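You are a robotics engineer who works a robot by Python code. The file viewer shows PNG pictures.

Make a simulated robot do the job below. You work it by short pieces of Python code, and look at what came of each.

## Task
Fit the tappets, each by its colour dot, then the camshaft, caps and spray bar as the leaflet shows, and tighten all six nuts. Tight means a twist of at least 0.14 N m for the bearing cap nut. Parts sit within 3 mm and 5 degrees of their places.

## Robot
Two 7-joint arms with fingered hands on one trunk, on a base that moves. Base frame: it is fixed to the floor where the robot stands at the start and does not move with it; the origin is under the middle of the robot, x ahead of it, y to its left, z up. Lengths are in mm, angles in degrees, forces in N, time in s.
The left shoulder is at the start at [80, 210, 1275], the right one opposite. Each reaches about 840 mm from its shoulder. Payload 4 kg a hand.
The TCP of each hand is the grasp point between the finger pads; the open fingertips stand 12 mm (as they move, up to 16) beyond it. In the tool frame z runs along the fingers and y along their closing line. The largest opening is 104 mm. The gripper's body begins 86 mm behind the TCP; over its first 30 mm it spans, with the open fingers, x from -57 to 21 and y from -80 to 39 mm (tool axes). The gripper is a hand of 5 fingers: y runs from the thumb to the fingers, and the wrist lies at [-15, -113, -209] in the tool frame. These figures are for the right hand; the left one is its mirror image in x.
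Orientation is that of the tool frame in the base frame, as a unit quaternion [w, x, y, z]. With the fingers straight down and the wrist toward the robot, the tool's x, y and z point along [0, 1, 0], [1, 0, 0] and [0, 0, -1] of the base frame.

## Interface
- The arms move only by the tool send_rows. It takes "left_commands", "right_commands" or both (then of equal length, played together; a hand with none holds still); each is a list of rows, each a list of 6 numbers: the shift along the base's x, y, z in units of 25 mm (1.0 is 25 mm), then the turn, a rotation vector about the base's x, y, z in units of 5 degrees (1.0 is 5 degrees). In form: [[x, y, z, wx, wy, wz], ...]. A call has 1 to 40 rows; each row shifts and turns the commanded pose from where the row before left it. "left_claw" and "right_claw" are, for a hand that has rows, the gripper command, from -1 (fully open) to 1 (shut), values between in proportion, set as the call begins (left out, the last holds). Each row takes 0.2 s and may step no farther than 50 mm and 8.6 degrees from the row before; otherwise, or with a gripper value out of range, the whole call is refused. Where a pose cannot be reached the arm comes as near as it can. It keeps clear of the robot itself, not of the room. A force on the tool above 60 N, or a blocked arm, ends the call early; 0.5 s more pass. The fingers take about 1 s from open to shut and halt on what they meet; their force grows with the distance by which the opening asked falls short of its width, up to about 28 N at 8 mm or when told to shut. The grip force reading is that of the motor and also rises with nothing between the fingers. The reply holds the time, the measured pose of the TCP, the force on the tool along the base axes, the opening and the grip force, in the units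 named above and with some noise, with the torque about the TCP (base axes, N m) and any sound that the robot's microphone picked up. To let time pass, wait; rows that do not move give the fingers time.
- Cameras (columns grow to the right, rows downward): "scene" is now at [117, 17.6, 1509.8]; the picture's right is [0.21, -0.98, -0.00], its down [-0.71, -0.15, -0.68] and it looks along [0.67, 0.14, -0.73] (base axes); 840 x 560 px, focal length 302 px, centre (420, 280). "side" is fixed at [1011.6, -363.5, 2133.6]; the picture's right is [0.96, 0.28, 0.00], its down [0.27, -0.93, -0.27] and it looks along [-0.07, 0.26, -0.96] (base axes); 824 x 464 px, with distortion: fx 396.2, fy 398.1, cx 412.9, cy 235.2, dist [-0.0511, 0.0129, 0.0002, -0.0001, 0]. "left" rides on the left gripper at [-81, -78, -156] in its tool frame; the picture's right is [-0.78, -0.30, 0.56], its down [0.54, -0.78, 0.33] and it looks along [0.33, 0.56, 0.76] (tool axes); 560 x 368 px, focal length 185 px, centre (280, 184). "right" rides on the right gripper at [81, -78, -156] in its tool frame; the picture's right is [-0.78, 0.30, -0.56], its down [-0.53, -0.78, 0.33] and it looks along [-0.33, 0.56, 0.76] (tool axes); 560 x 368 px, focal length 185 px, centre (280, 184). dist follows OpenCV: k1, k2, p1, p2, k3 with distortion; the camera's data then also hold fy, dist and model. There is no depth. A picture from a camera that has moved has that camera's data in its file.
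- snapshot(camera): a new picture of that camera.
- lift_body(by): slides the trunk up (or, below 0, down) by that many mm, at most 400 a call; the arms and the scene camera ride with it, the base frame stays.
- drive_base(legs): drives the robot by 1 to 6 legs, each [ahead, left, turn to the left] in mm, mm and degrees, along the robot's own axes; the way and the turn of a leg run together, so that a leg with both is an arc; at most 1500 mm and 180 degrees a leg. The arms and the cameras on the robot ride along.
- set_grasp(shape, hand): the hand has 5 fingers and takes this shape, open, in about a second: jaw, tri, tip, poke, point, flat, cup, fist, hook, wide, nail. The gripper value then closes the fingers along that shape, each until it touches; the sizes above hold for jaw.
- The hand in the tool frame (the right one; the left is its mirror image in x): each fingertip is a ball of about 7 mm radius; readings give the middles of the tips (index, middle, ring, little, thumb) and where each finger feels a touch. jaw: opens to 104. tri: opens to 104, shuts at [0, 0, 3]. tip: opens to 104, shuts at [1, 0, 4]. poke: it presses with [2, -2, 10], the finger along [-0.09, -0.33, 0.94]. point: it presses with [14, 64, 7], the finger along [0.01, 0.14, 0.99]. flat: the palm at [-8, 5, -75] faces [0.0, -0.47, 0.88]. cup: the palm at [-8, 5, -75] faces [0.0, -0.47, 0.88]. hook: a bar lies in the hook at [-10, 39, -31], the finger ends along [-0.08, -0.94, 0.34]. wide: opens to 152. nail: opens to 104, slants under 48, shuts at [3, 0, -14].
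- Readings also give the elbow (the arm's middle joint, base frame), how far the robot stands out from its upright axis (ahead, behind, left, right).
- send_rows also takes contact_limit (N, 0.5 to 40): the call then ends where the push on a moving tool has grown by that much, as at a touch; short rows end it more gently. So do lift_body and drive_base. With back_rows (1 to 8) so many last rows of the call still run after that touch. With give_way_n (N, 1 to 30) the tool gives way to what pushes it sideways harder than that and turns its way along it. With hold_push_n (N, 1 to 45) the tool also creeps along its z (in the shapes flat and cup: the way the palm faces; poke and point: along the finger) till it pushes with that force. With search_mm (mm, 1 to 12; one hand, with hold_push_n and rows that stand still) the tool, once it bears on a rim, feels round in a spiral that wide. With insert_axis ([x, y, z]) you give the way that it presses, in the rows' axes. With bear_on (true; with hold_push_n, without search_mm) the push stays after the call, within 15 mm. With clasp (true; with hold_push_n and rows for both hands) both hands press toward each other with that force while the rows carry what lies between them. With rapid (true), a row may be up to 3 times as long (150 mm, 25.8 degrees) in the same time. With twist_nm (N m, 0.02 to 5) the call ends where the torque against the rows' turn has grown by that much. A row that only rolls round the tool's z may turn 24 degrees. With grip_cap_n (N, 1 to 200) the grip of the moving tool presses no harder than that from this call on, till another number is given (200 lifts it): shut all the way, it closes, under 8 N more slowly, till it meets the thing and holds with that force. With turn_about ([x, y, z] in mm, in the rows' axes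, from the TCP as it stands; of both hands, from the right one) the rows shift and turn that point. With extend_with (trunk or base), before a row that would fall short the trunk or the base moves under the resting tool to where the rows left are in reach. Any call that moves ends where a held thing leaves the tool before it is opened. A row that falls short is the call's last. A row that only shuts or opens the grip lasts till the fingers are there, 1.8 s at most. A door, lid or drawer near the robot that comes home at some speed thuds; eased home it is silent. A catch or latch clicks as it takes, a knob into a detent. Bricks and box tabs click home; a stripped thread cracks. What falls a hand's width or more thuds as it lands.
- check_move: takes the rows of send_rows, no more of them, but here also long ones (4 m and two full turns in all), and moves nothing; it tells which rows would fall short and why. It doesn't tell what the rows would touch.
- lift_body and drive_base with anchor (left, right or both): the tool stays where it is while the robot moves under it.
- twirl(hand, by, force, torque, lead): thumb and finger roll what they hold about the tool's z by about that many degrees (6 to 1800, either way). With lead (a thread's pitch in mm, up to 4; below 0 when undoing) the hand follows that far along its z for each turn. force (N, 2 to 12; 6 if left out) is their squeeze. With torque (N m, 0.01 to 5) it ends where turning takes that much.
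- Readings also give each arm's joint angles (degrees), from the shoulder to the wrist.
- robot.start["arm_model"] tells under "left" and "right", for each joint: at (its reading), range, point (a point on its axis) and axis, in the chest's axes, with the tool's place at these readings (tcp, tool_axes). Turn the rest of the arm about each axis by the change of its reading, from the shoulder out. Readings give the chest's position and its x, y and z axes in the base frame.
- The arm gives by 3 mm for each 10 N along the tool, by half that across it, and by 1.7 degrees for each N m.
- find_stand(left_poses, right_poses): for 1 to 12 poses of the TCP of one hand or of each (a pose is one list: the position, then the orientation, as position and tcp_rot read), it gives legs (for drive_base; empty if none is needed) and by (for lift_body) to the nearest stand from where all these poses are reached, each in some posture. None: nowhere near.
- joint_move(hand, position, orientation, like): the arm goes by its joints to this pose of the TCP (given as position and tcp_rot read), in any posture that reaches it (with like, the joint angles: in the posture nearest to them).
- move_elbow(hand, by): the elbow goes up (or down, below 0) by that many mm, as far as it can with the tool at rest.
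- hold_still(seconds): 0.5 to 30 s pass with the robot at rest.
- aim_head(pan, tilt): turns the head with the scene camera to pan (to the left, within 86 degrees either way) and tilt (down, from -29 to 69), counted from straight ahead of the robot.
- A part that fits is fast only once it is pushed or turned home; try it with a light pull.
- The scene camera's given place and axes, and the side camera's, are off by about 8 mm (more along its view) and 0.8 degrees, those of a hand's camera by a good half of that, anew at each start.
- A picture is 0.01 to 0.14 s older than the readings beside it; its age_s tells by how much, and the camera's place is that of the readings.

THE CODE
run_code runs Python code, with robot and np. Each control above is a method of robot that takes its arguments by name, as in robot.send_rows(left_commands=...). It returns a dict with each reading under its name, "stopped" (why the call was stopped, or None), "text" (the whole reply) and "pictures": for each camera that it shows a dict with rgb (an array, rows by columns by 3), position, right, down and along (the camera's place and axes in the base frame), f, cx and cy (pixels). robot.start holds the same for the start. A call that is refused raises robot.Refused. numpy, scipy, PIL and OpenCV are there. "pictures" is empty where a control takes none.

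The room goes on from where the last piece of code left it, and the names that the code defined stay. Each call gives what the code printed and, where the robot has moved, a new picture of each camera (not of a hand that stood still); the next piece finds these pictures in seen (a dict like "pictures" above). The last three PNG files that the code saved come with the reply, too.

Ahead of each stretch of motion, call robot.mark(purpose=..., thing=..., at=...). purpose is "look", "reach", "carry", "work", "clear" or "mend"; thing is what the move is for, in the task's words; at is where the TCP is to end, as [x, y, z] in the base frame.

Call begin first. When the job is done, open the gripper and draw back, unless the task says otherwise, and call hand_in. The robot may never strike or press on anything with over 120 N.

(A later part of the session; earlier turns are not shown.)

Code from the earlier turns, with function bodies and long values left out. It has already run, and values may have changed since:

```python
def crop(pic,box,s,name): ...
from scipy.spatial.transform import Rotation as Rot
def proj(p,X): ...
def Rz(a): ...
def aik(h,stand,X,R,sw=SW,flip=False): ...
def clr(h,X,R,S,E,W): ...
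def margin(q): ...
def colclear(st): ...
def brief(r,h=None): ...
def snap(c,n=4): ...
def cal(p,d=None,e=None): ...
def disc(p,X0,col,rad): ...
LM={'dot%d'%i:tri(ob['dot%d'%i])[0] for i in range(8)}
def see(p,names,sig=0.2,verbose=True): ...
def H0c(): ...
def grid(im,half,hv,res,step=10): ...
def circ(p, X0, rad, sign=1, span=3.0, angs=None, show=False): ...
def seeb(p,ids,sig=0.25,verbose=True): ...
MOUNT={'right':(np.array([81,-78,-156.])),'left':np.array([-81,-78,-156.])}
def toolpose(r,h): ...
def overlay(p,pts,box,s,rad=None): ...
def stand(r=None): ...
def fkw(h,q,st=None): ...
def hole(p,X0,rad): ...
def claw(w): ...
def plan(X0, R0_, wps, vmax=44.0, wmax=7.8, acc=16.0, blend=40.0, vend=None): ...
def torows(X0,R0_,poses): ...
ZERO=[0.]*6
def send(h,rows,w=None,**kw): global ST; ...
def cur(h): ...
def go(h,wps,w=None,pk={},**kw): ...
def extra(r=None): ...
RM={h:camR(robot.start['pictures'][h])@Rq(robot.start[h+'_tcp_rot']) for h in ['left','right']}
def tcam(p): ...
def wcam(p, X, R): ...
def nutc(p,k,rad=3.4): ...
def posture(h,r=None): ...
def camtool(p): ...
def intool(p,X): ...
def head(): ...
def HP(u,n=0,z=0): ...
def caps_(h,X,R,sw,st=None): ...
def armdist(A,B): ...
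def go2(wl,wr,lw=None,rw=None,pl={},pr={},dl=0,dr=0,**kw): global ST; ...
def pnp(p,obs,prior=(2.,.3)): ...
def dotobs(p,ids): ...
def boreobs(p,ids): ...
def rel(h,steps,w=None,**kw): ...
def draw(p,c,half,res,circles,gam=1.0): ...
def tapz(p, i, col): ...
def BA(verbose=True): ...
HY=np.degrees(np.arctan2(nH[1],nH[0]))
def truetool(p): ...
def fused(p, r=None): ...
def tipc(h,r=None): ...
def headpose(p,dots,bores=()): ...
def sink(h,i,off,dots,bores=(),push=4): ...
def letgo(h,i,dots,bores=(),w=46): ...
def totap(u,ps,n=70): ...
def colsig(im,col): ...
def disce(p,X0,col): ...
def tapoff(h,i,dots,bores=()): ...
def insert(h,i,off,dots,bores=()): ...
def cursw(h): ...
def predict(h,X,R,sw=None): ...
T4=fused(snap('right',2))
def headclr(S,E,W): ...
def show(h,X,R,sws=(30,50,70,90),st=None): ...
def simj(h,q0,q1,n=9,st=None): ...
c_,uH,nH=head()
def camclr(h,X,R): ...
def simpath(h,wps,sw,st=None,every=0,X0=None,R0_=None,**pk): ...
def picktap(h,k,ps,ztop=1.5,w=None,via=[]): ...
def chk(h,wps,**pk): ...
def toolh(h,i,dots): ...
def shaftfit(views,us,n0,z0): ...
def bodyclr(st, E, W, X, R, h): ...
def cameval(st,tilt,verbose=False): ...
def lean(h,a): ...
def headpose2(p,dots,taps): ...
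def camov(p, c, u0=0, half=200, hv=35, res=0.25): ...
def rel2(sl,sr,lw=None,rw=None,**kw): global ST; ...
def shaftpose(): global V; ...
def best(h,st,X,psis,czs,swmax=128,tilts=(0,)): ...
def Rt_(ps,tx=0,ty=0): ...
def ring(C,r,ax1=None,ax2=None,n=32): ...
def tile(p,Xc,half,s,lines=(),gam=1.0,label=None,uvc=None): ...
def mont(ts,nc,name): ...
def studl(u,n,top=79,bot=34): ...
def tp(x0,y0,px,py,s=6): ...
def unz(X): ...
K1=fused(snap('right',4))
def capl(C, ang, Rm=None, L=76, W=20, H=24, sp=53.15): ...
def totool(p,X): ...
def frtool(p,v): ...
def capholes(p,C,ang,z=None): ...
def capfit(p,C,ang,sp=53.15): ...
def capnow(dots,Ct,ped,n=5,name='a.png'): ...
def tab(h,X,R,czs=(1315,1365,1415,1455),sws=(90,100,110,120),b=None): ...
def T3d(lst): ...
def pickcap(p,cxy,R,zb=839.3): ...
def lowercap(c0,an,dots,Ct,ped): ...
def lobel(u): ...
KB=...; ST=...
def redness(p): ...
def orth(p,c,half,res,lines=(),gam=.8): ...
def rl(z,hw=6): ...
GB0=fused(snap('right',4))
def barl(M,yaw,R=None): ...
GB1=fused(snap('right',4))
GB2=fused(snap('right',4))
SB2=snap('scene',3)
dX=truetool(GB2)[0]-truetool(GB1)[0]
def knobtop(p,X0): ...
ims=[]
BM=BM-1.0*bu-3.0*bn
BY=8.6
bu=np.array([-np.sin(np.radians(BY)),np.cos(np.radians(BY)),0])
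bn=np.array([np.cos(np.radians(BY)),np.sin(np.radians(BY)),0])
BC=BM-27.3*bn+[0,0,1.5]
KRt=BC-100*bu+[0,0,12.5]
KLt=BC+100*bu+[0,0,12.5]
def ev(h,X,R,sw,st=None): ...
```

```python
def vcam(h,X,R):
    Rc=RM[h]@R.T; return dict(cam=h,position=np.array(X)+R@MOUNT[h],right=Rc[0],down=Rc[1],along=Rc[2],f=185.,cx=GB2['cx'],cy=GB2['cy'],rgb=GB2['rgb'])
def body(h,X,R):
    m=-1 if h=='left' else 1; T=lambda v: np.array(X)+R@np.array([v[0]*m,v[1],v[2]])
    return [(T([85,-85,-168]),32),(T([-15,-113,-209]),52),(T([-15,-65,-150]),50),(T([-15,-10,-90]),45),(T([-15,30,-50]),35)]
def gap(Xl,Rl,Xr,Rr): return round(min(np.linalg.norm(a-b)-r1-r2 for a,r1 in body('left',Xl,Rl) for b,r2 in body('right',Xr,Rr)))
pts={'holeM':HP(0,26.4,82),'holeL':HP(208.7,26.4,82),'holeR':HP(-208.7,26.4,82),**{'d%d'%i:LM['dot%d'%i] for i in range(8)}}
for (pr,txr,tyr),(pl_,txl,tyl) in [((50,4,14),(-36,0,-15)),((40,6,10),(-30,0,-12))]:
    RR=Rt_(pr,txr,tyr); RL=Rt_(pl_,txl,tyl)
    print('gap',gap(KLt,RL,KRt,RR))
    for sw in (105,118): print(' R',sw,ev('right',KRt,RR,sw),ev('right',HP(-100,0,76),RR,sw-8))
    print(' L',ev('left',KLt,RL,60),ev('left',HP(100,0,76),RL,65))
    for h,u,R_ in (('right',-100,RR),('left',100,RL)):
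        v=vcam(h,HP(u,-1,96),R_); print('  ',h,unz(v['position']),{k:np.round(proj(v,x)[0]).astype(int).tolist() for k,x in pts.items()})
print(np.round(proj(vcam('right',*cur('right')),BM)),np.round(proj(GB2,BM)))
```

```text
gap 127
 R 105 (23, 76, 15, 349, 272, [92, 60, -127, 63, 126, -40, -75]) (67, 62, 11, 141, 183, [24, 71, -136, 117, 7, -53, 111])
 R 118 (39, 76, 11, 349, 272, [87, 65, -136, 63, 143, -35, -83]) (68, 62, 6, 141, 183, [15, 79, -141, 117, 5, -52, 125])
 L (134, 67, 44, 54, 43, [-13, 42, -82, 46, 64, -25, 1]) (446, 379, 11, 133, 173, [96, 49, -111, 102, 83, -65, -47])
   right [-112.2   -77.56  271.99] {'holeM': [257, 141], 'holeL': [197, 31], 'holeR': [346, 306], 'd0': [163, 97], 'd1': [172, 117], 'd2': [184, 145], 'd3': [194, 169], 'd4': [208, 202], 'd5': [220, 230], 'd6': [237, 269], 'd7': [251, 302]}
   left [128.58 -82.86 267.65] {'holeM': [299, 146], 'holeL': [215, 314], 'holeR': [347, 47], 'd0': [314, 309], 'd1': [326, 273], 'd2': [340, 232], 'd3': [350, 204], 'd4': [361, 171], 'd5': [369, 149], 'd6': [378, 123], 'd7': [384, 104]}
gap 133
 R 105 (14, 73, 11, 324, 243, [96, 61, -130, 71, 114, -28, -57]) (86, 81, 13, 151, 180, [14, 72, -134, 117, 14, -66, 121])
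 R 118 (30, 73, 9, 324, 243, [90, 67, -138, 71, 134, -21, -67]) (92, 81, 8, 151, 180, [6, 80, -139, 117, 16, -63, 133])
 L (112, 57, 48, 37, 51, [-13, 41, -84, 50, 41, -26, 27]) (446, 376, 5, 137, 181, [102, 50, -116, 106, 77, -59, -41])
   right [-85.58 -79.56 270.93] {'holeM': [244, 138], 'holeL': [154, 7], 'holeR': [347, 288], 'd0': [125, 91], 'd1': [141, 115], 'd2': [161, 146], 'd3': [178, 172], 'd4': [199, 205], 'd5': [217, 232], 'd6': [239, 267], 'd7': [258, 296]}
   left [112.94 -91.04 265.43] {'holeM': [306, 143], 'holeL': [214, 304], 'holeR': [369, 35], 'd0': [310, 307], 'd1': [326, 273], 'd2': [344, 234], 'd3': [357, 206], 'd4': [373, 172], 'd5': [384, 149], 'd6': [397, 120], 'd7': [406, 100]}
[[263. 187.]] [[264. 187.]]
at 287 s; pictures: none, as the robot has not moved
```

```python
RR=Rt_(50,4,14); RL=Rt_(-36,0,-15)
X,R=cur('right'); wr=[(X+[2,-8,32],R,20),(KRt+[0,0,56],RR,14),(KRt+[0,0,42],RR)]
wl=[([770,330,1075],Rt_(-10,0,-6),120),([925,15,1020],RL,70),(KLt+[0,0,95],RL,35),(KLt+[0,0,42],RL)]
print('right'); simpath('right',wr,100,every=2)
for sw in (35,55): simpath('left',wl,sw,every=2 if sw==35 else 0)
a_=torows(*cur('left'),plan(*cur('left'),wl)); b_=torows(*cur('right'),plan(*cur('right'),wr)); b_+=[ZERO]*(len(a_)-len(b_))
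print(robot.check_move(left_commands=a_,right_commands=b_)['text'][:600])
show('left',KLt,RL,(25,35,45,60,75))
```

```text
right
0 [ 970 -183  864] unz [-419  146  -41] stud 241 [  82   63 -135   91   27  -39   65] [ 42  69  12  39 196 129]
2 [ 973 -204  889] unz [-440  145  -15] stud 260 [  91   66 -132   93   44  -32   37] [ 48  73  15  32 246 169]
4 [ 975 -228  897] unz [-464  143   -8] stud 280 [  97   66 -128   86   84  -29  -19] [ 45  68  10  29 301 221]
6 [ 977 -250  903] unz [-485  142   -2] stud 299 [  98   65 -124   77  111  -39  -56] [ 48  62   9  39 349 272]
8 [ 978 -255  891] unz [-491  141  -14] stud 304 [  96   63 -123   71  117  -43  -66] [ 40  62  11  43 358 282]
rows 9 min arm,hand,margin,|q6|,head,cam [ 40.  61.   9.  28. 196. 129.]
0 [ 596  643 1107] unz [457 -93 202] stud 257 [107  46 -51  86  66 -88 -45] [446 654   0  88 313 321]
2 [ 630  583 1100] unz [392 -69 196] stud 188 [110  41 -58  97  66 -90 -41] [446 598  -3  90 296 293]
4 [ 672  507 1093] unz [311 -40 188] stud 103 [114  36 -69 109  64 -91 -37] [445 530  -7  91 272 267]
6 [ 714  432 1085] unz [229 -10 180] stud 26 [116  32 -82 118  61 -89 -31] [444 463  -9  89 248 256]
8 [ 755  356 1077] unz [148  18 172] stud 62 [112  31 -94 123  56 -84 -23] [443 397  -5  84 226 260]
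10 [ 795  279 1066] unz [ 66  45 161] stud 69 [  98   30 -101  123   49  -79  -13] [420 332   9  79 206 232]
12 [ 833  202 1053] unz [-16  71 148] stud 48 [ 75  30 -98 118  43 -74  -2] [353 267  29  74 181 218]
14 [ 871  125 1039] unz [-98  96 135] stud 120 [ 48  30 -87 108  41 -70   4] [289 206  39  70 150 222]
16 [ 908   49 1024] unz [-180  121  120] stud 99 [ 21  32 -73  95  42 -66   6] [232 151  49  66 127 198]
18 [936 -21 982] unz [-253  138   78] stud 120 [  1  34 -64  78  42 -56   5] [171  90  59  56 111 152]
20 [948 -57 918] unz [-290  143   14] stud 142 [-12  34 -59  62  43 -44   2] [131  49  60  44  87  99]
22 [948 -57 891] unz [-291  143  -14] stud 143 [-14  33 -57  56  45 -40  -2] [129  50  54  40  77  75]
rows 23 min arm,hand,margin,|q6|,head,cam [129.  49.  -9.  40.  77.  75.]
rows 23 min arm,hand,margin,|q6|,head,cam [129.  49. -12.  33.  81.  75.]
every row is in reach
left fingertips at the last pose, as now bent (base frame): [[972.0, -75.0, 886.0], [959.0, -39.0, 934.0], [966.0, -22.0, 936.0], [972.0, -12.0, 940.0], [924.0, -41.0, 887.0]]
right fingertips at the last pose, as now bent (base frame): [[974.0, -245.0, 889.0], [985.0, -258.0, 885.0], [1004.0, -282.0, 940.0], [1013.0, -290.0, 944.0], [975.0, -255.0, 890.0]]
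   sw 25 [-25  30 -40  46  45 -36 -14] E [ 656  225 1129] arm 133 hand 67 head 53 marg 44
   sw 35 [-19  33 -54  46  50 -33 -10] E [ 670  241 1138] arm 134 hand 67 head 54 marg 44
   sw 45 [-16  36 -66  46  55 -30  -5] E [ 686  254 1150] arm 134 hand 67 head 54 marg 44
   sw 60 [-13  42 -82  46  64 -25   1] E [ 711  267 1171] arm 134 hand 67 head 54 marg 44
   sw 75 [-13  47 -96  46  72 -20   7] E [ 736  271 1195] arm 134 hand 67 head 54 marg 44
at 287 s; pictures: scene, side
```

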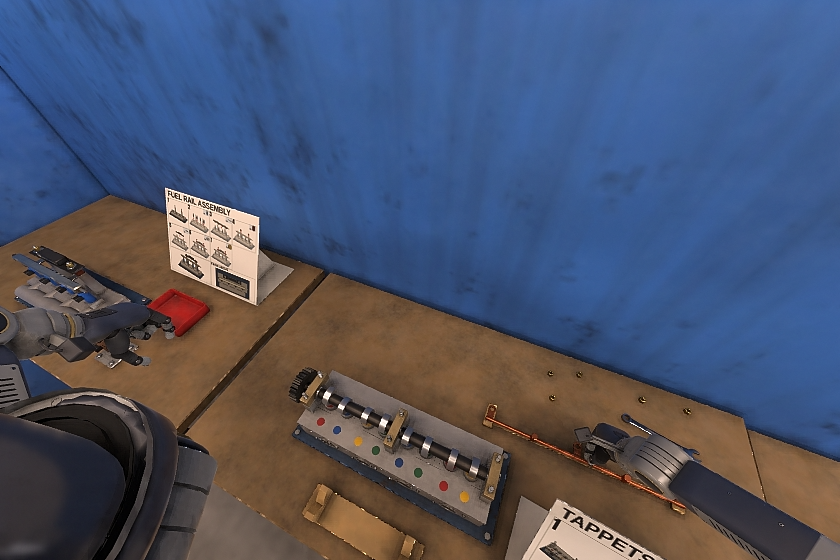

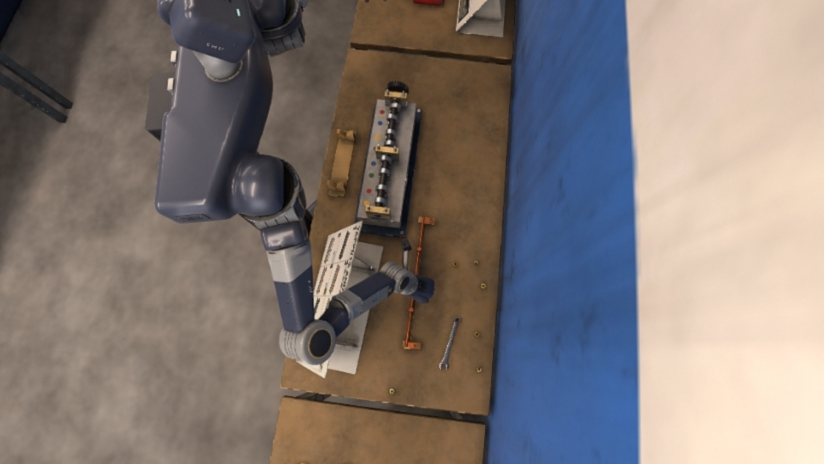

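```python
wl=[([790,420,1075],Rt_(-24,0,-12),140),([925,15,1020],RL,70),(KLt+[0,0,95],RL,35),(KLt+[0,0,42],RL)]
m=simpath('left',wl,35)
robot.mark(purpose='mend',thing='spray bar',at=[float(v) for v in KRt])
n_l=len(plan(*cur('left'),wl)); n_r=len(plan(*cur('right'),wr))
go2(wl,wr,lw=32,rw=32); print(cursw('left'),cursw('right'))
if not ST['stopped']:
    if cursw('right')<112:
        sw0=cursw('right'); X,R=cur('right'); E=aik('right',stand(),X,R,[sw0,118])[2]; ST=robot.move_elbow(hand='right',by=float(round(E[1,2]-E[0,2]))); print(cursw('right'))
    ST=robot.set_grasp(shape='tip',hand='right'); brief(ST)
    print(ev('right',KRt,RR,cursw('right')),ev('left',KLt,RL,cursw('left')))
    KR_=fused(snap('right',4)); KL_=fused(snap('left',4))
    mont([orth(p,c_+[0,0,3],42,0.125,barl(BM,BY)) for p,c_ in ((KL_,KLt),(KR_,KRt))]+[orth(p,BM-12*bn,42,0.125,barl(BM,BY)) for p in (KL_,KR_)],2,'a.png')
```

```text
rows 23 min arm,hand,margin,|q6|,head,cam [129.  49.   1.  40.  77.  75.]
left [949.2, -56.4, 890.6] psi -35.9 z [-0.152, -0.209, -0.966] F [0.8, -0.1, 0.4] w 30.9 gf 0.1 q [-12, 35, -64, 56, 47, -38, 2] elbow [681, 265, 1148]
right [978.4, -255.2, 891.5] psi 50.2 z [-0.234, 0.105, -0.967] F [-0.7, 0.2, -1.1] w 32.0 gf 0.1 q [97, 62, -121, 71, 115, -44, -65] elbow [723, -436, 1266]
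t 293.0 stopped None base [523.1, -3.2, 21.5] cz 1397.5
40.3342289424197 98.0129356939339
116.2130690905878
left [949.4, -56.3, 890.7] psi -35.9 z [-0.152, -0.209, -0.966] F [-0.7, -0.7, 0.4] w 30.9 gf 0.0 q [-12, 35, -64, 57, 46, -38, 2] elbow [680, 265, 1143]
right [978.4, -255.2, 891.6] psi 49.9 z [-0.234, 0.104, -0.967] F [0.1, 0.0, 0.6] w 96.5 gf 0.0 q [90, 71, -133, 72, 137, -36, -74] elbow [769, -446, 1309]
t 295.0 stopped None base [523.1, -3.2, 21.5] cz 1396.1
(37, 76, 13, 349, 272, [88, 65, -134, 63, 140, -35, -81]) (134, 67, 44, 54, 43, [-17, 34, -61, 46, 52, -32, -7])
at 296 s; pictures: scene, right, left, side, a.png
```

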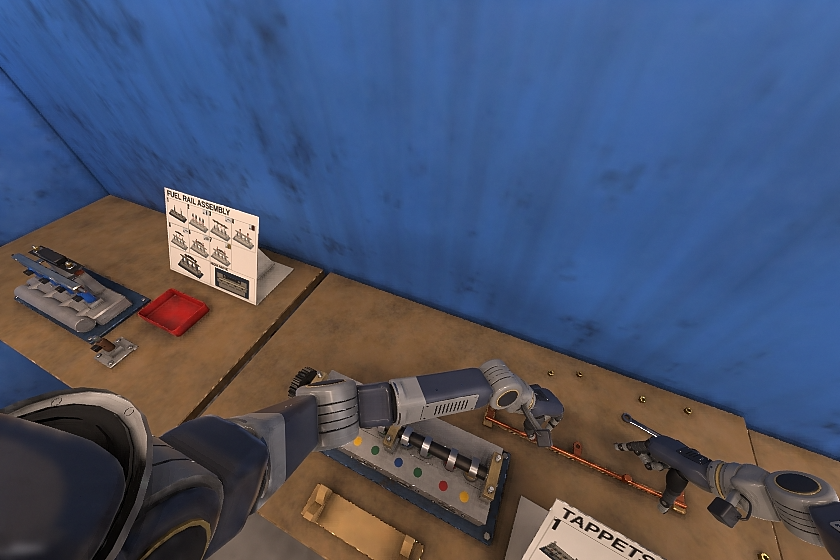

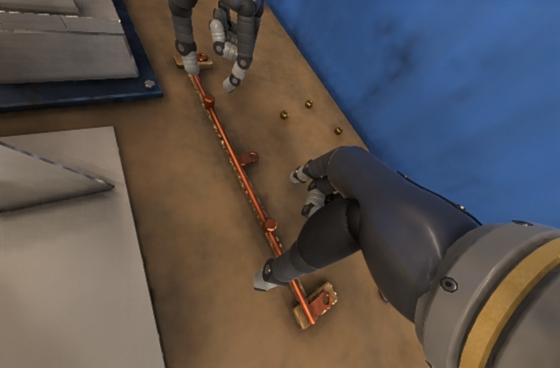

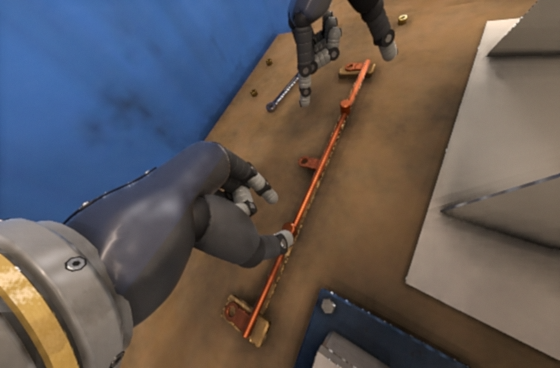

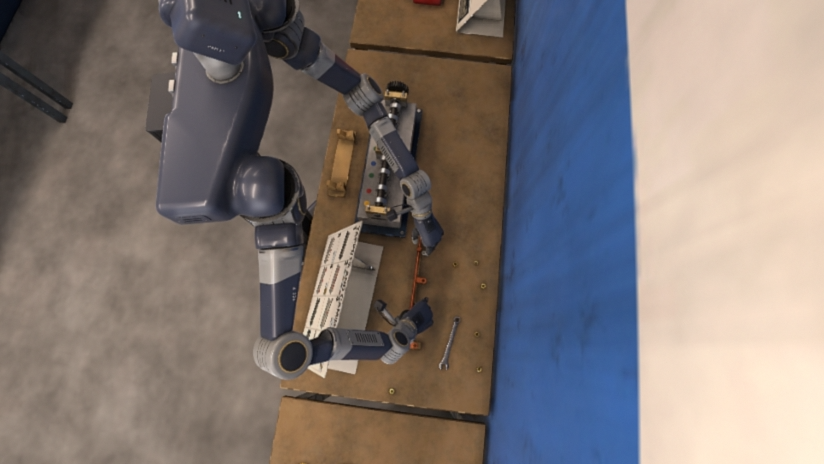

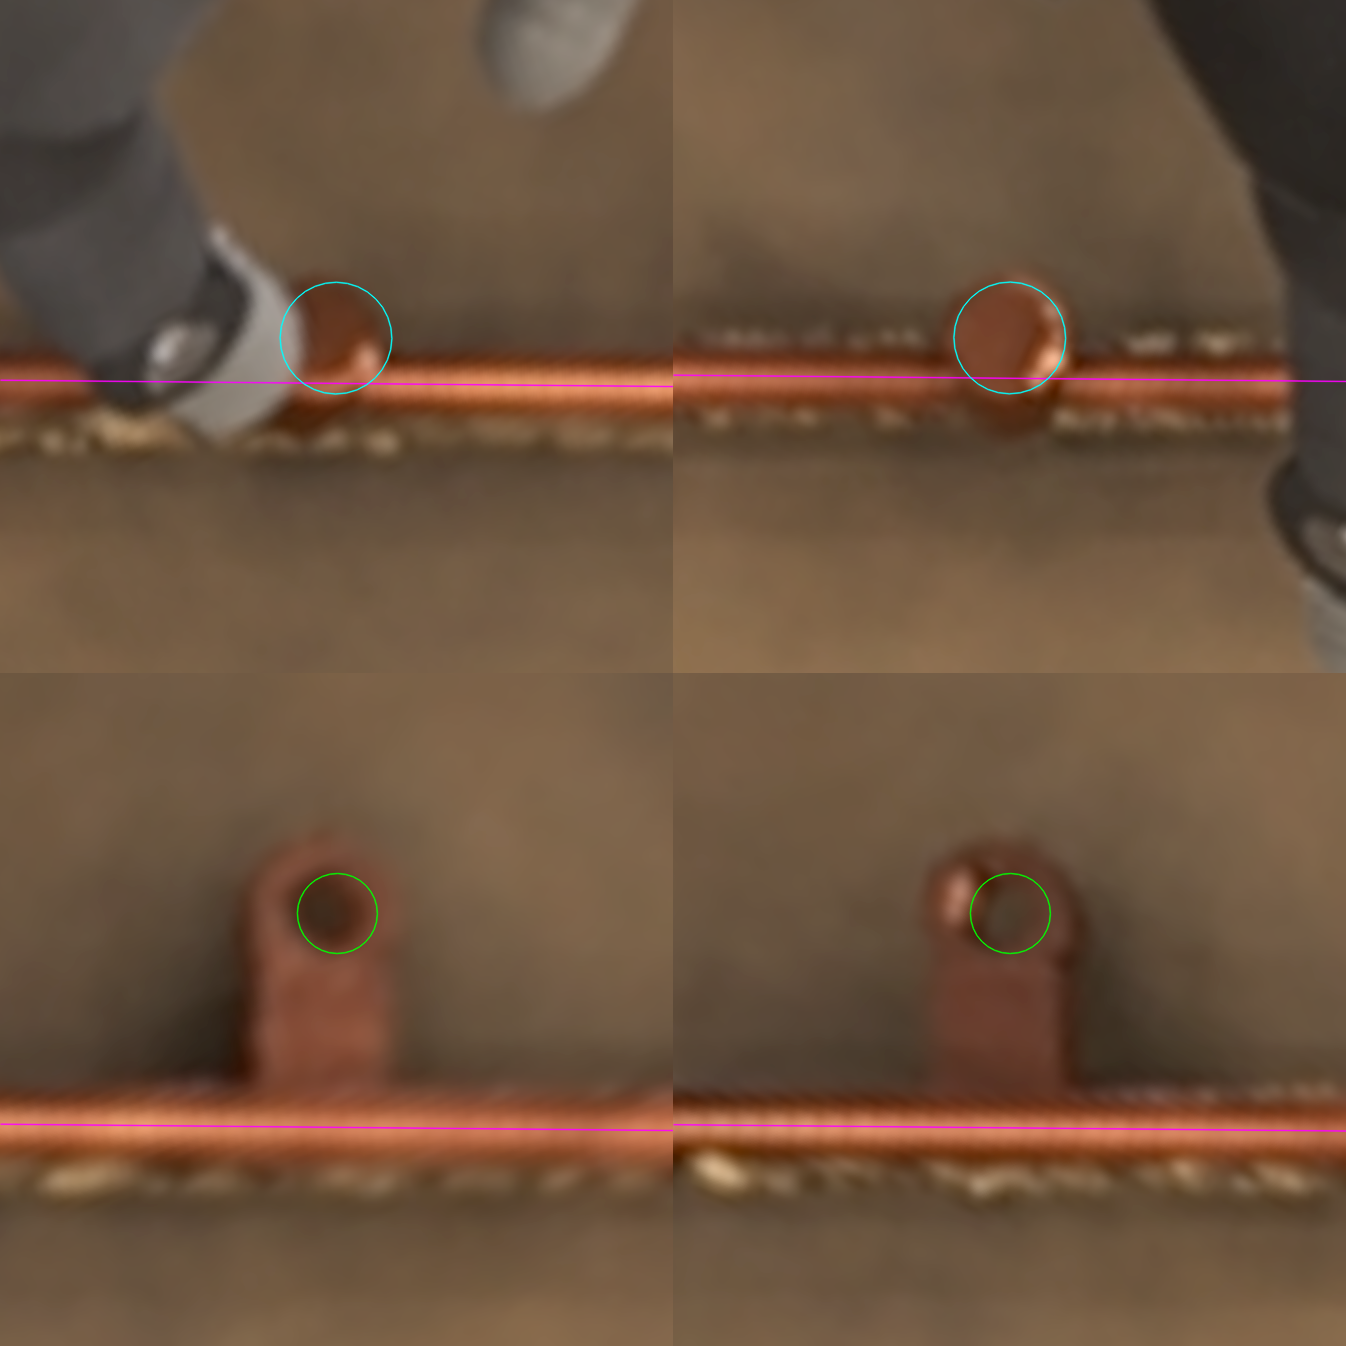

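```python
KL1=KLt+1.6*uH+.4*nH; KR1=KRt+.3*uH+.7*nH; KL1[2]=KR1[2]=845.3
def steps(p,K,R,off):
    Xg=K-R@np.array(off); Xn,Rn=truetool(p); d=Xg-Xn; dr=np.degrees(Rot.from_matrix(R@Rn.T).as_rotvec()); print(np.round(d,1),np.round(dr,2))
    return [[d[0]*.3,d[1]*.3,d[2]*.12,*(dr*.3)],[d[0]*.45,d[1]*.45,d[2]*.25,*(dr*.45)],[d[0]*.25,d[1]*.25,d[2]*.3,*(dr*.25)],[0,0,d[2]*.22],[0,0,d[2]*.11]]
robot.mark(purpose='reach',thing='spray bar',at=[float(v) for v in KR1])
rel2(steps(KL_,KL1,RL,[-.3,-.4,3.3]),steps(KR_,KR1,RR,[.3,-.4,3.3]),lw=30,rw=30); brief(ST)
print(ST['left_fingertips'],ST.get('left_touch'),ST['right_fingertips'],ST.get('right_touch'))
GL0=fused(snap('left',4)); GR0=fused(snap('right',4))
print('knob in tool',np.round(totool(GL0,KL1),1),np.round(totool(GR0,KR1),1))
def kn(K): return [ring([K[0],K[1],851.3],7)]
def tipl(p): h=p['cam']; return [(ring(frtool(p,ST[h+'_fingertips'][i]),6),(255,0,255)) for i in (0,4)]
mont([orth(p,np.array([K[0],K[1],851.3]),42,0.125,kn(K)+tipl(p),.7) for p,K in ((GL0,KL1),(GR0,KR1))],2,'a.png')
```

```text
[ -0.7   1.9 -42.7] [-0.01 -0.   -0.27]
[  1.1   0.3 -42.3] [ 0.03 -0.34 -0.06]
left [948.9, -56.1, 847.7] psi -36.3 z [-0.153, -0.211, -0.965] F [-0.6, 0.6, 0.4] w 29.9 gf 0.0 q [-16, 35, -63, 46, 55, -31, -7] elbow [682, 253, 1144]
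right [979.1, -253.2, 848.2] psi 49.9 z [-0.225, 0.102, -0.969] F [0.1, -0.1, 0.5] w 28.1 gf 0.0 q [90, 63, -131, 63, 133, -37, -78] elbow [759, -428, 1270]
t 298.0 stopped None base [523.1, -3.2, 21.5] cz 1396.1
[[-0.1, 22.3, 3.0], [8.3, -2.5, -46.9], [25.3, -5.9, -54.6], [35.7, -8.5, -61.8], [0.6, -23.4, 2.8]] None [[0.6, 20.6, 3.5], [-9.5, -4.3, -48.0], [-24.9, -7.0, -55.2], [-36.4, -7.2, -61.9], [-0.1, -22.7, 3.1]] None
knob in tool [ 0.2 -1.6  2.6] [-0.8 -1.5  2.2]
at 298 s; pictures: scene, right, left, side, a.png
```

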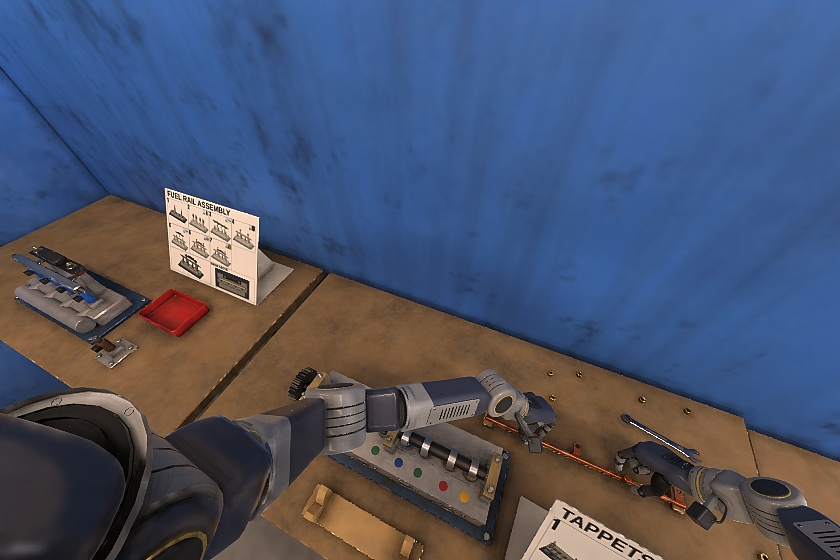

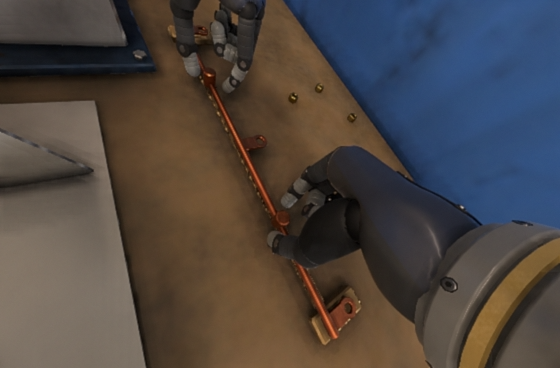

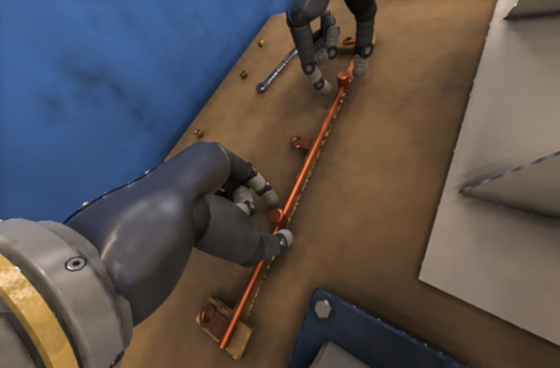

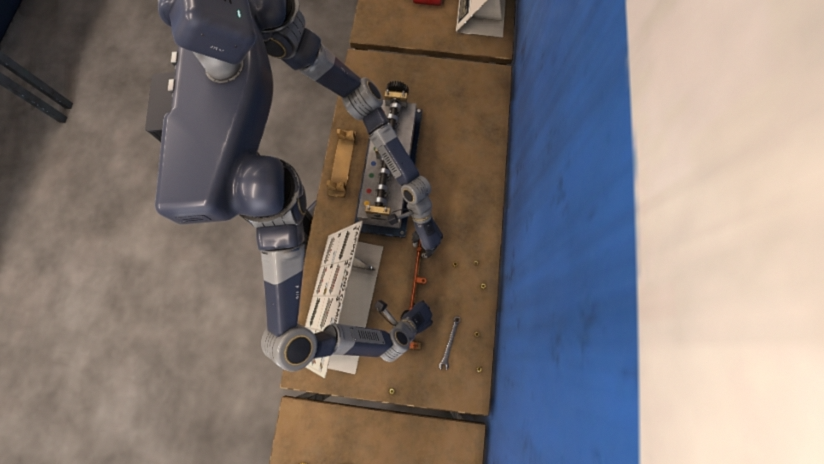

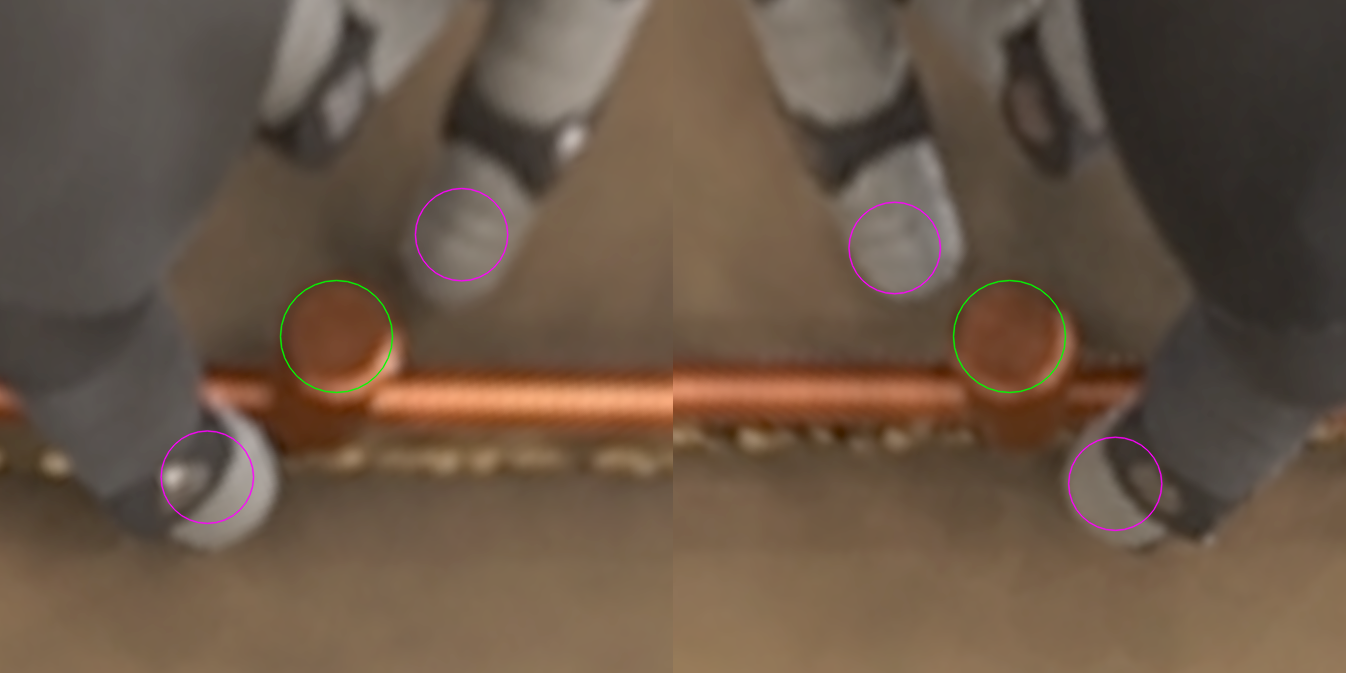

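```python
d=-1.0*uH+.95*nH
rel('right',[[d[0],d[1],0]])
rel2([[0,0,0]],[[0,0,0]],lw=0,rw=0,grip_cap_n=13); brief(ST)
for h in ('left','right'): print(h,[ST[h+'_fingertips'][i] for i in (0,4)],ST.get(h+'_touch'),ST[h+'_wrist_torque'])
GL1=fused(snap('left',4)); GR1=fused(snap('right',4))
mont([orth(p,np.array([K[0],K[1],851.3]),42,0.125,kn(K)+tipl(p),.7) for p,K in ((GL1,KL1),(GR1,KR1))],2,'a.png')
```

```text
left [948.8, -56.0, 847.4] psi -36.2 z [-0.153, -0.211, -0.965] F [-0.7, 1.3, -1.1] w 10.6 gf 13.4 q [-16, 35, -63, 46, 55, -31, -7] elbow [682, 253, 1144]
right [979.5, -253.9, 848.6] psi 49.9 z [-0.225, 0.102, -0.969] F [0.3, -0.6, 0.2] w 10.5 gf 12.8 q [90, 63, -130, 63, 133, -37, -78] elbow [762, -426, 1270]
t 300.2 stopped None base [523.1, -3.2, 21.5] cz 1396.1
left [[-0.5, 9.9, 3.6], [0.0, -14.3, 3.3]] [[-1.2, 6.8, 3.5], None, None, None, [0.0, -9.0, 2.5]] [0.03, -0.04, 0.02]
right [[1.1, 10.8, 4.4], [0.4, -12.8, 3.1]] [[0.9, 6.8, 4.2], None, None, None, [0.9, -8.1, 3.1]] [0.0, 0.03, 0.02]
at 300 s; pictures: scene, right, left, side, a.png
```

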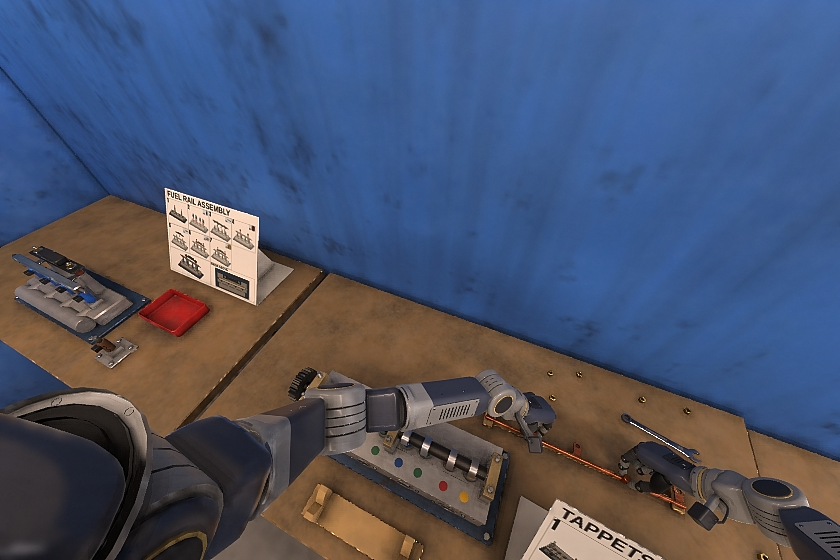

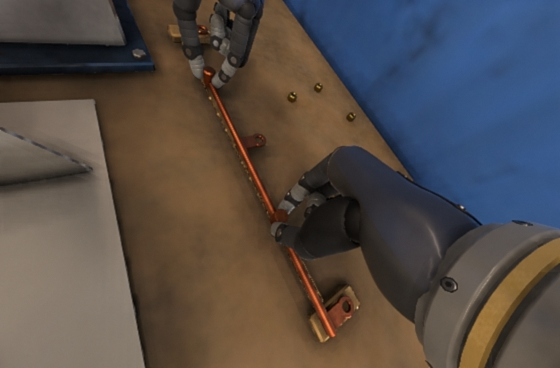

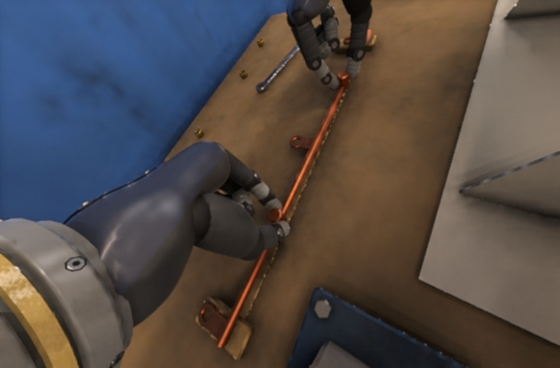

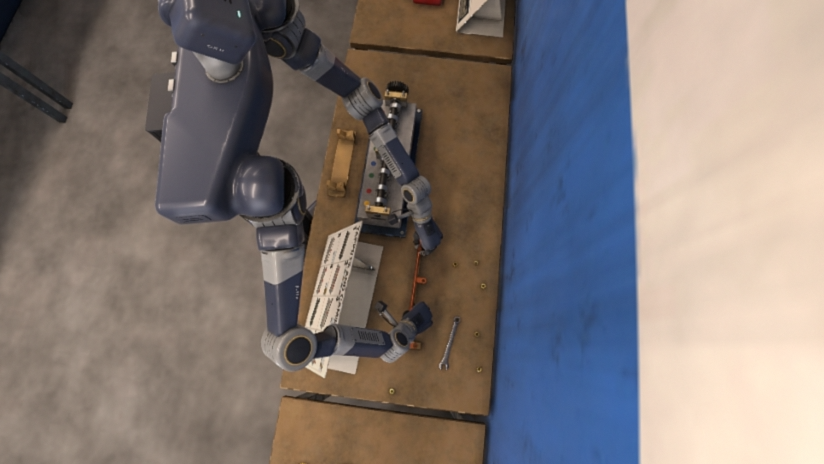

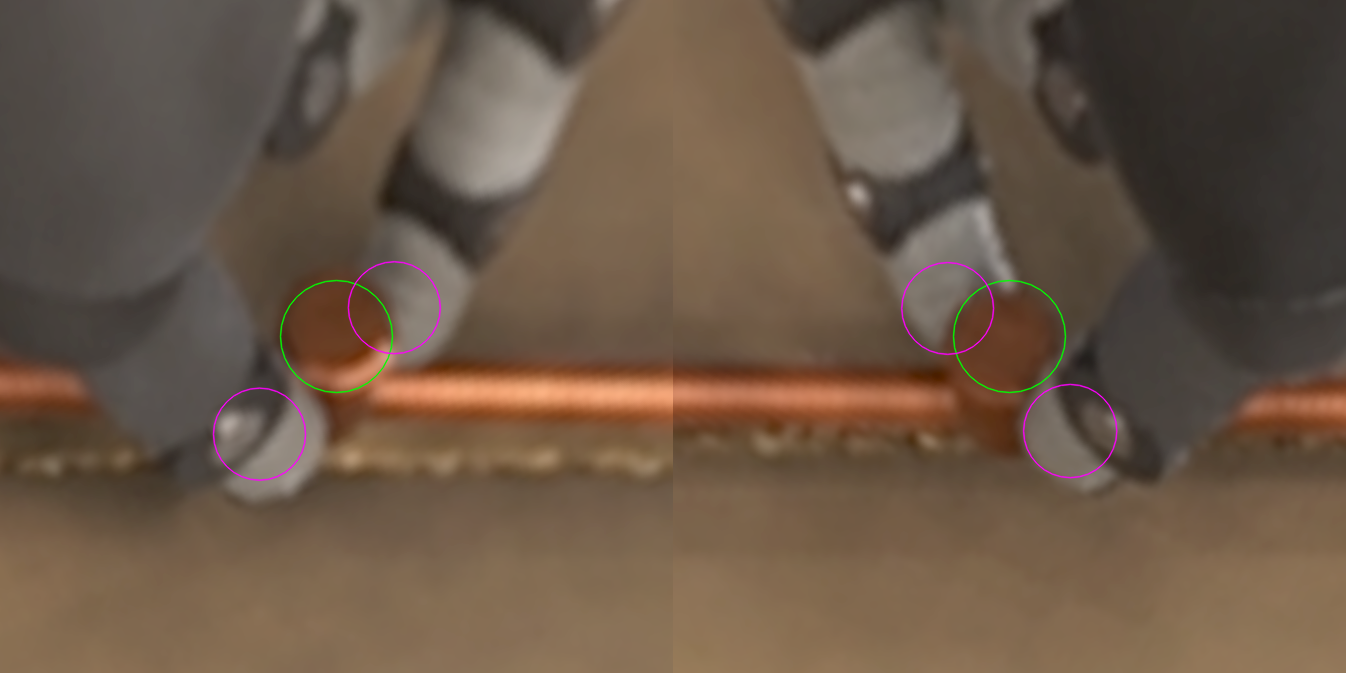

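```python
robot.mark(purpose='carry',thing='spray bar',at=[float(v) for v in HP(-100,-1,76)])
XL0,RL0=truetool(GL1); XR0,RR0=truetool(GR1)
s=[[0,0,3],[0,0,7],[0,0,9],[0,0,6]]
rel2(s,s); brief(ST)
for h in ('left','right'): print(h,[ST[h+'_fingertips'][i] for i in (0,4)],ST.get(h+'_touch'),ST[h+'_wrist_torque'])
GL2=fused(snap('left',4)); GR2=fused(snap('right',4))
BM1=BM+1.0*uH+.6*nH
ims=[]
for p,X0_,k in ((GL2,XL0,1),(GR2,XR0,-1)):
    dX=truetool(p)[0]-X0_; print(np.round(dX,1))
    ims+=[orth(p,BM1+dX+k*208.6*bu-12*bn,28,0.125,barl(BM1+dX,BY)),orth(p,BM1+dX-12*bn,28,0.125,barl(BM1+dX,BY))]
mont(ims,2,'a.png')
BC1=BM1-27.3*bn+[0,0,1.5]
def barwps(cs):
    # cs: list of (centre of the pipe, yaw, blend) -> waypoints of both hands
    out={}
    for h,X0_,R0_ in (('left',XL0,RL0),('right',XR0,RR0)):
        out[h]=[(np.array(C)+Rz(y-BY)@(X0_-BC1),Rz(y-BY)@R0_,b) for C,y,b in cs]
    return out
cs=[(HP(-385,146,5),BY,60),(HP(-110,135,100),HY,110),(HP(-.1,-.9,108),HY,16),(HP(-.1,-.9,92),HY,10)]
W=barwps(cs)
simpath('left',W['left'],40,every=3); simpath('right',W['right'],110,every=3)
```

```text
left [947.6, -54.4, 871.3] psi -36.2 z [-0.151, -0.21, -0.966] F [0.2, -0.4, -1.7] w 10.6 gf 13.2 q [-13, 34, -63, 52, 49, -35, -2] elbow [679, 260, 1145]
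right [981.0, -255.9, 874.6] psi 49.9 z [-0.225, 0.102, -0.969] F [-0.6, -0.5, -0.1] w 10.5 gf 12.7 q [91, 67, -131, 68, 132, -37, -74] elbow [756, -439, 1292]
t 301.5 stopped None base [523.1, -3.2, 21.5] cz 1396.1
left [[-0.5, 9.9, 3.6], [0.0, -14.3, 3.3]] [[-1.4, 6.2, 3.9], None, None, None, [-0.3, -9.9, 2.2]] [-0.02, 0.01, 0.01]
right [[1.1, 10.8, 4.4], [-0.3, -11.5, 3.6]] [[1.1, 6.6, 3.8], None, None, None, [1.5, -7.0, 2.5]] [-0.01, -0.01, -0.03]
[-1.1  0.3 24.2]
[ 1.3 -0.7 25.9]
0 [948 -53 882] unz [-287  144  -23] stud 142 [-12  35 -63  55  48 -37  -2] [133  55  53  37  72  65]
3 [937  22 947] unz [-211  145   42] stud 119 [ 11  34 -73  75  49 -51  -3] [198 107  64  51  98 121]
6 [913 135 987] unz [-95 139  82] stud 148 [ 38  34 -79  88  57 -63 -15] [305 217  52  63 126 166]
9 [ 854  237 1016] unz [ 15  97 112] stud 73 [ 64  34 -84  98  65 -75 -29] [404 316  40  75 142 190]
12 [ 759  297 1024] unz [ 90  13 119] stud 91 [ 97  33 -95 107  70 -87 -43] [444 370  10  87 165 212]
14 [ 745  305 1008] unz [100   0 103] stud 103 [103  32 -98 106  70 -87 -47] [443 378   4  87 156 198]
rows 15 min arm,hand,margin,|q6|,head,cam [133.  55.   4.  37.  72.  65.]
0 [ 981 -254  885] unz [-490  145  -20] stud 305 [  92   68 -129   71  129  -37  -71] [ 51  66  15  37 356 279]
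3 [ 967 -176  948] unz [-411  143   43] stud 233 [  89   76 -131   92  114  -27  -44] [ 93  67  16  27 306 235]
6 [944 -62 988] unz [-295  138   83] stud 141 [  73   81 -131  107   71  -19   16] [116  81  16  19 238 187]
9 [ 885   39 1017] unz [-185   97  112] stud 75 [  50   85 -132  117   27  -30   80] [104  80  15  30 197 189]
12 [ 790   99 1024] unz [-111   13  119] stud 99 [  22   85 -135  124   13  -50  116] [100  79  12  50 185 215]
14 [ 776  107 1009] unz [-101    0  104] stud 104 [  16   83 -137  122   11  -53  122] [ 92  77  10  53 169 207]
rows 15 min arm,hand,margin,|q6|,head,cam [ 51.  64.  10.  19. 169. 182.]
at 302 s; pictures: scene, right, left, side, a.png
```

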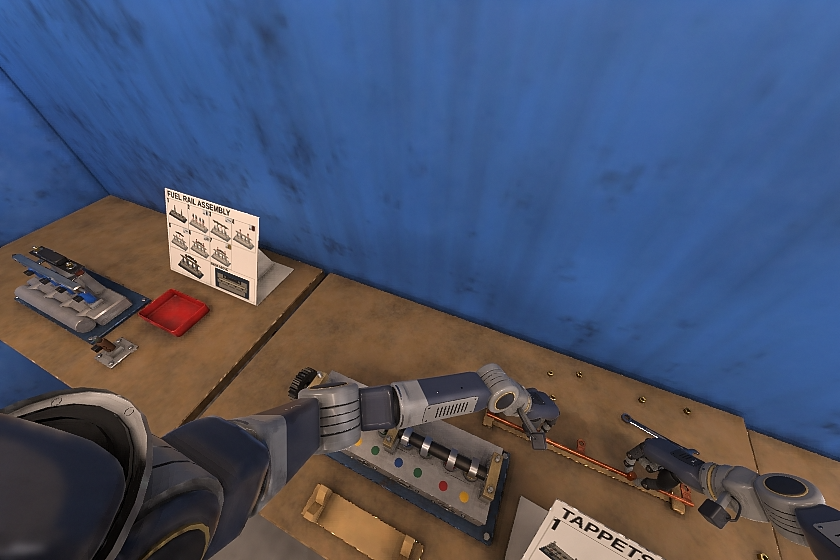

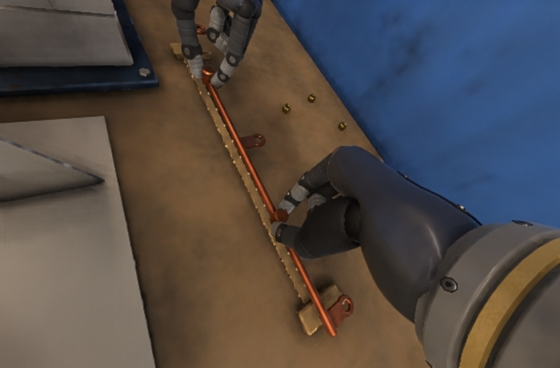

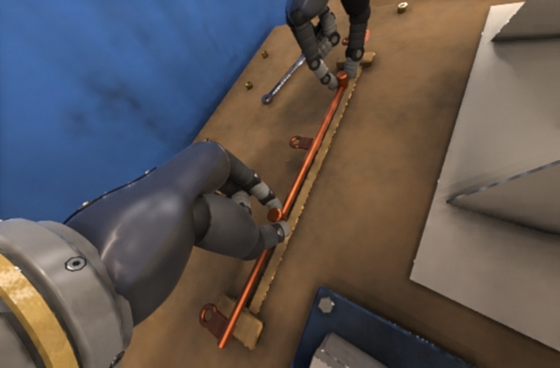

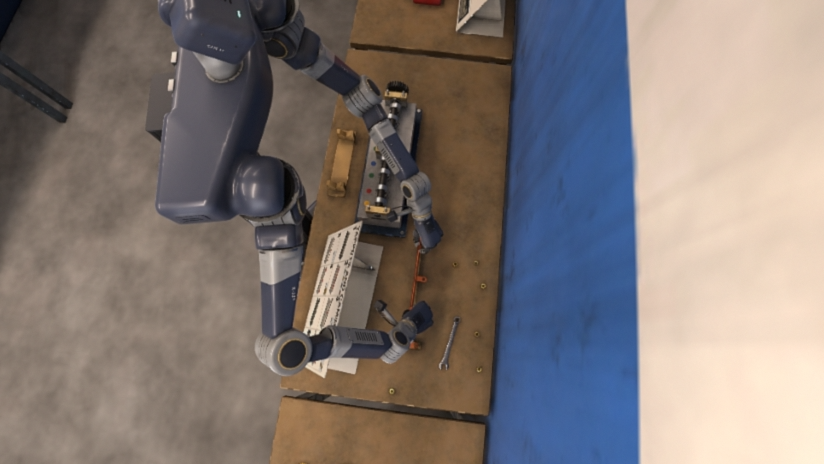

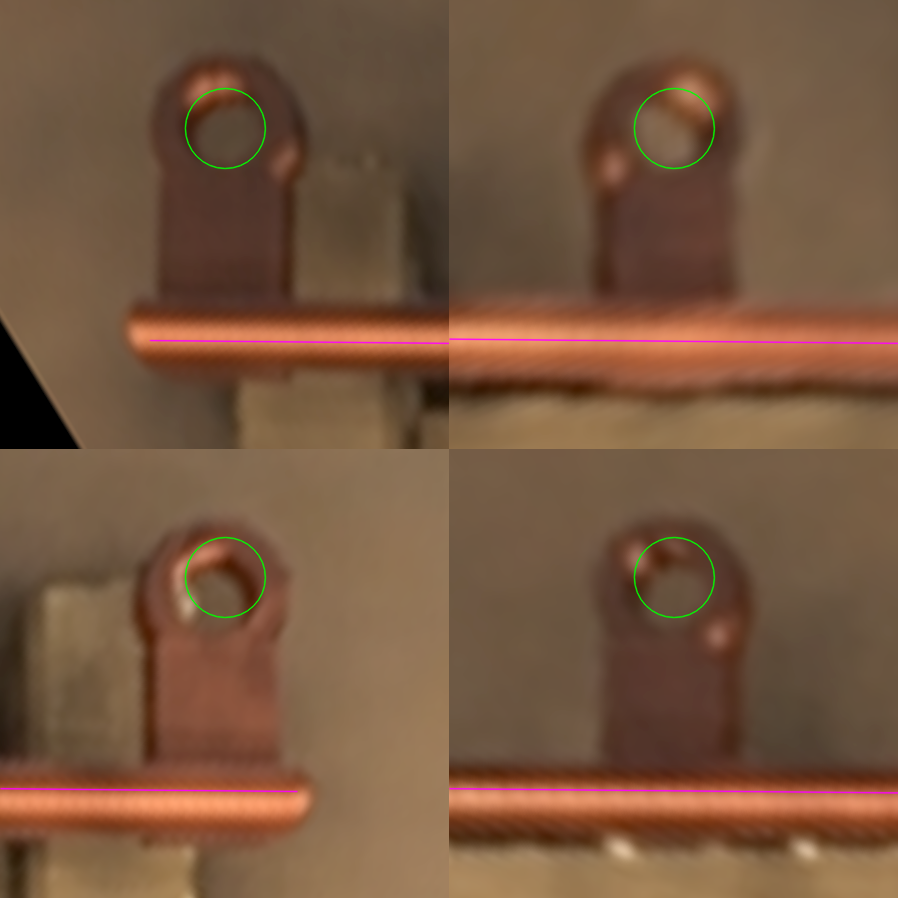

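```python
dl=truetool(GL2)[0]-XL0; dr_=truetool(GR2)[0]-XR0; Cn=BC1+(dl+dr_)/2
po=plan(Cn,Rz(BY),[(C,Rz(y),b) for C,y,b in cs],vmax=26,acc=6)
def barrows(Cn,Rn,po):
    out=[]
    for X0_ in (XL0,XR0):
        off=Rz(BY).T@(X0_-BC1); out.append(torows(Cn+Rn@off,Rn,[(C+R@off,R) for C,R in po]))
    return out
a_,b_=barrows(Cn,Rz(BY),po); print(len(a_))
t=robot.check_move(left_commands=a_,right_commands=b_)['text']; print(t[:200])
if t.startswith('every'):
    ST=robot.send_rows(left_commands=a_,right_commands=b_); brief(ST); print(cursw('left'),cursw('right'))
    for h in ('left','right'): print(h,[ST[h+'_fingertips'][i] for i in (0,4)],ST.get(h+'_touch'),ST[h+'_wrist_torque'])
    PL=snap('left',5); PR=snap('right',5)
    crop(PL,(0,0,560,368),2.2,'a.png'); crop(PR,(0,0,560,368),2.2,'b.png')
```

```text
24
every row is in reach
left fingertips at the last pose, as now bent (base frame): [[751.0, 299.0, 1004.0], [755.0, 326.0, 1062.0], [764.0, 342.0, 1065.0], [771.0, 353.0, 1066.0], [732.0, 314.0, 1005.0
left [743.3, 306.9, 1010.9] psi -35.6 z [-0.147, -0.214, -0.966] F [0.4, 3.4, -0.9] w 9.6 gf 13.0 q [93, 4, -66, 106, 46, -111, -63] elbow [499, 223, 1094]
right [776.2, 107.6, 1011.5] psi 50.6 z [-0.23, 0.105, -0.968] F [1.0, -3.9, -1.4] w 8.1 gf 12.6 q [32, -31, -50, 122, -1, -72, -16] elbow [505, -155, 1147]
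t 309.4 stopped None base [523.1, -3.2, 21.5] cz 1397.5
4.2890244032252856 -33.97901919090299
left [[-2.6, 10.0, 3.7], [-0.9, -13.6, 2.7]] [[-3.3, 6.6, 5.8], None, None, None, [0.6, -8.7, 3.3]] [0.01, -0.01, 0.05]
right [[1.1, 10.8, 4.4], [-0.3, -11.5, 3.6]] [[1.6, 7.0, 3.7], None, None, None, [1.5, -7.0, 3.4]] [-0.02, 0.01, 0.0]
at 309 s; hardest press of base, trunk or arm so far: 55 N; pictures: scene, right, left, side, a.png, b.png
```

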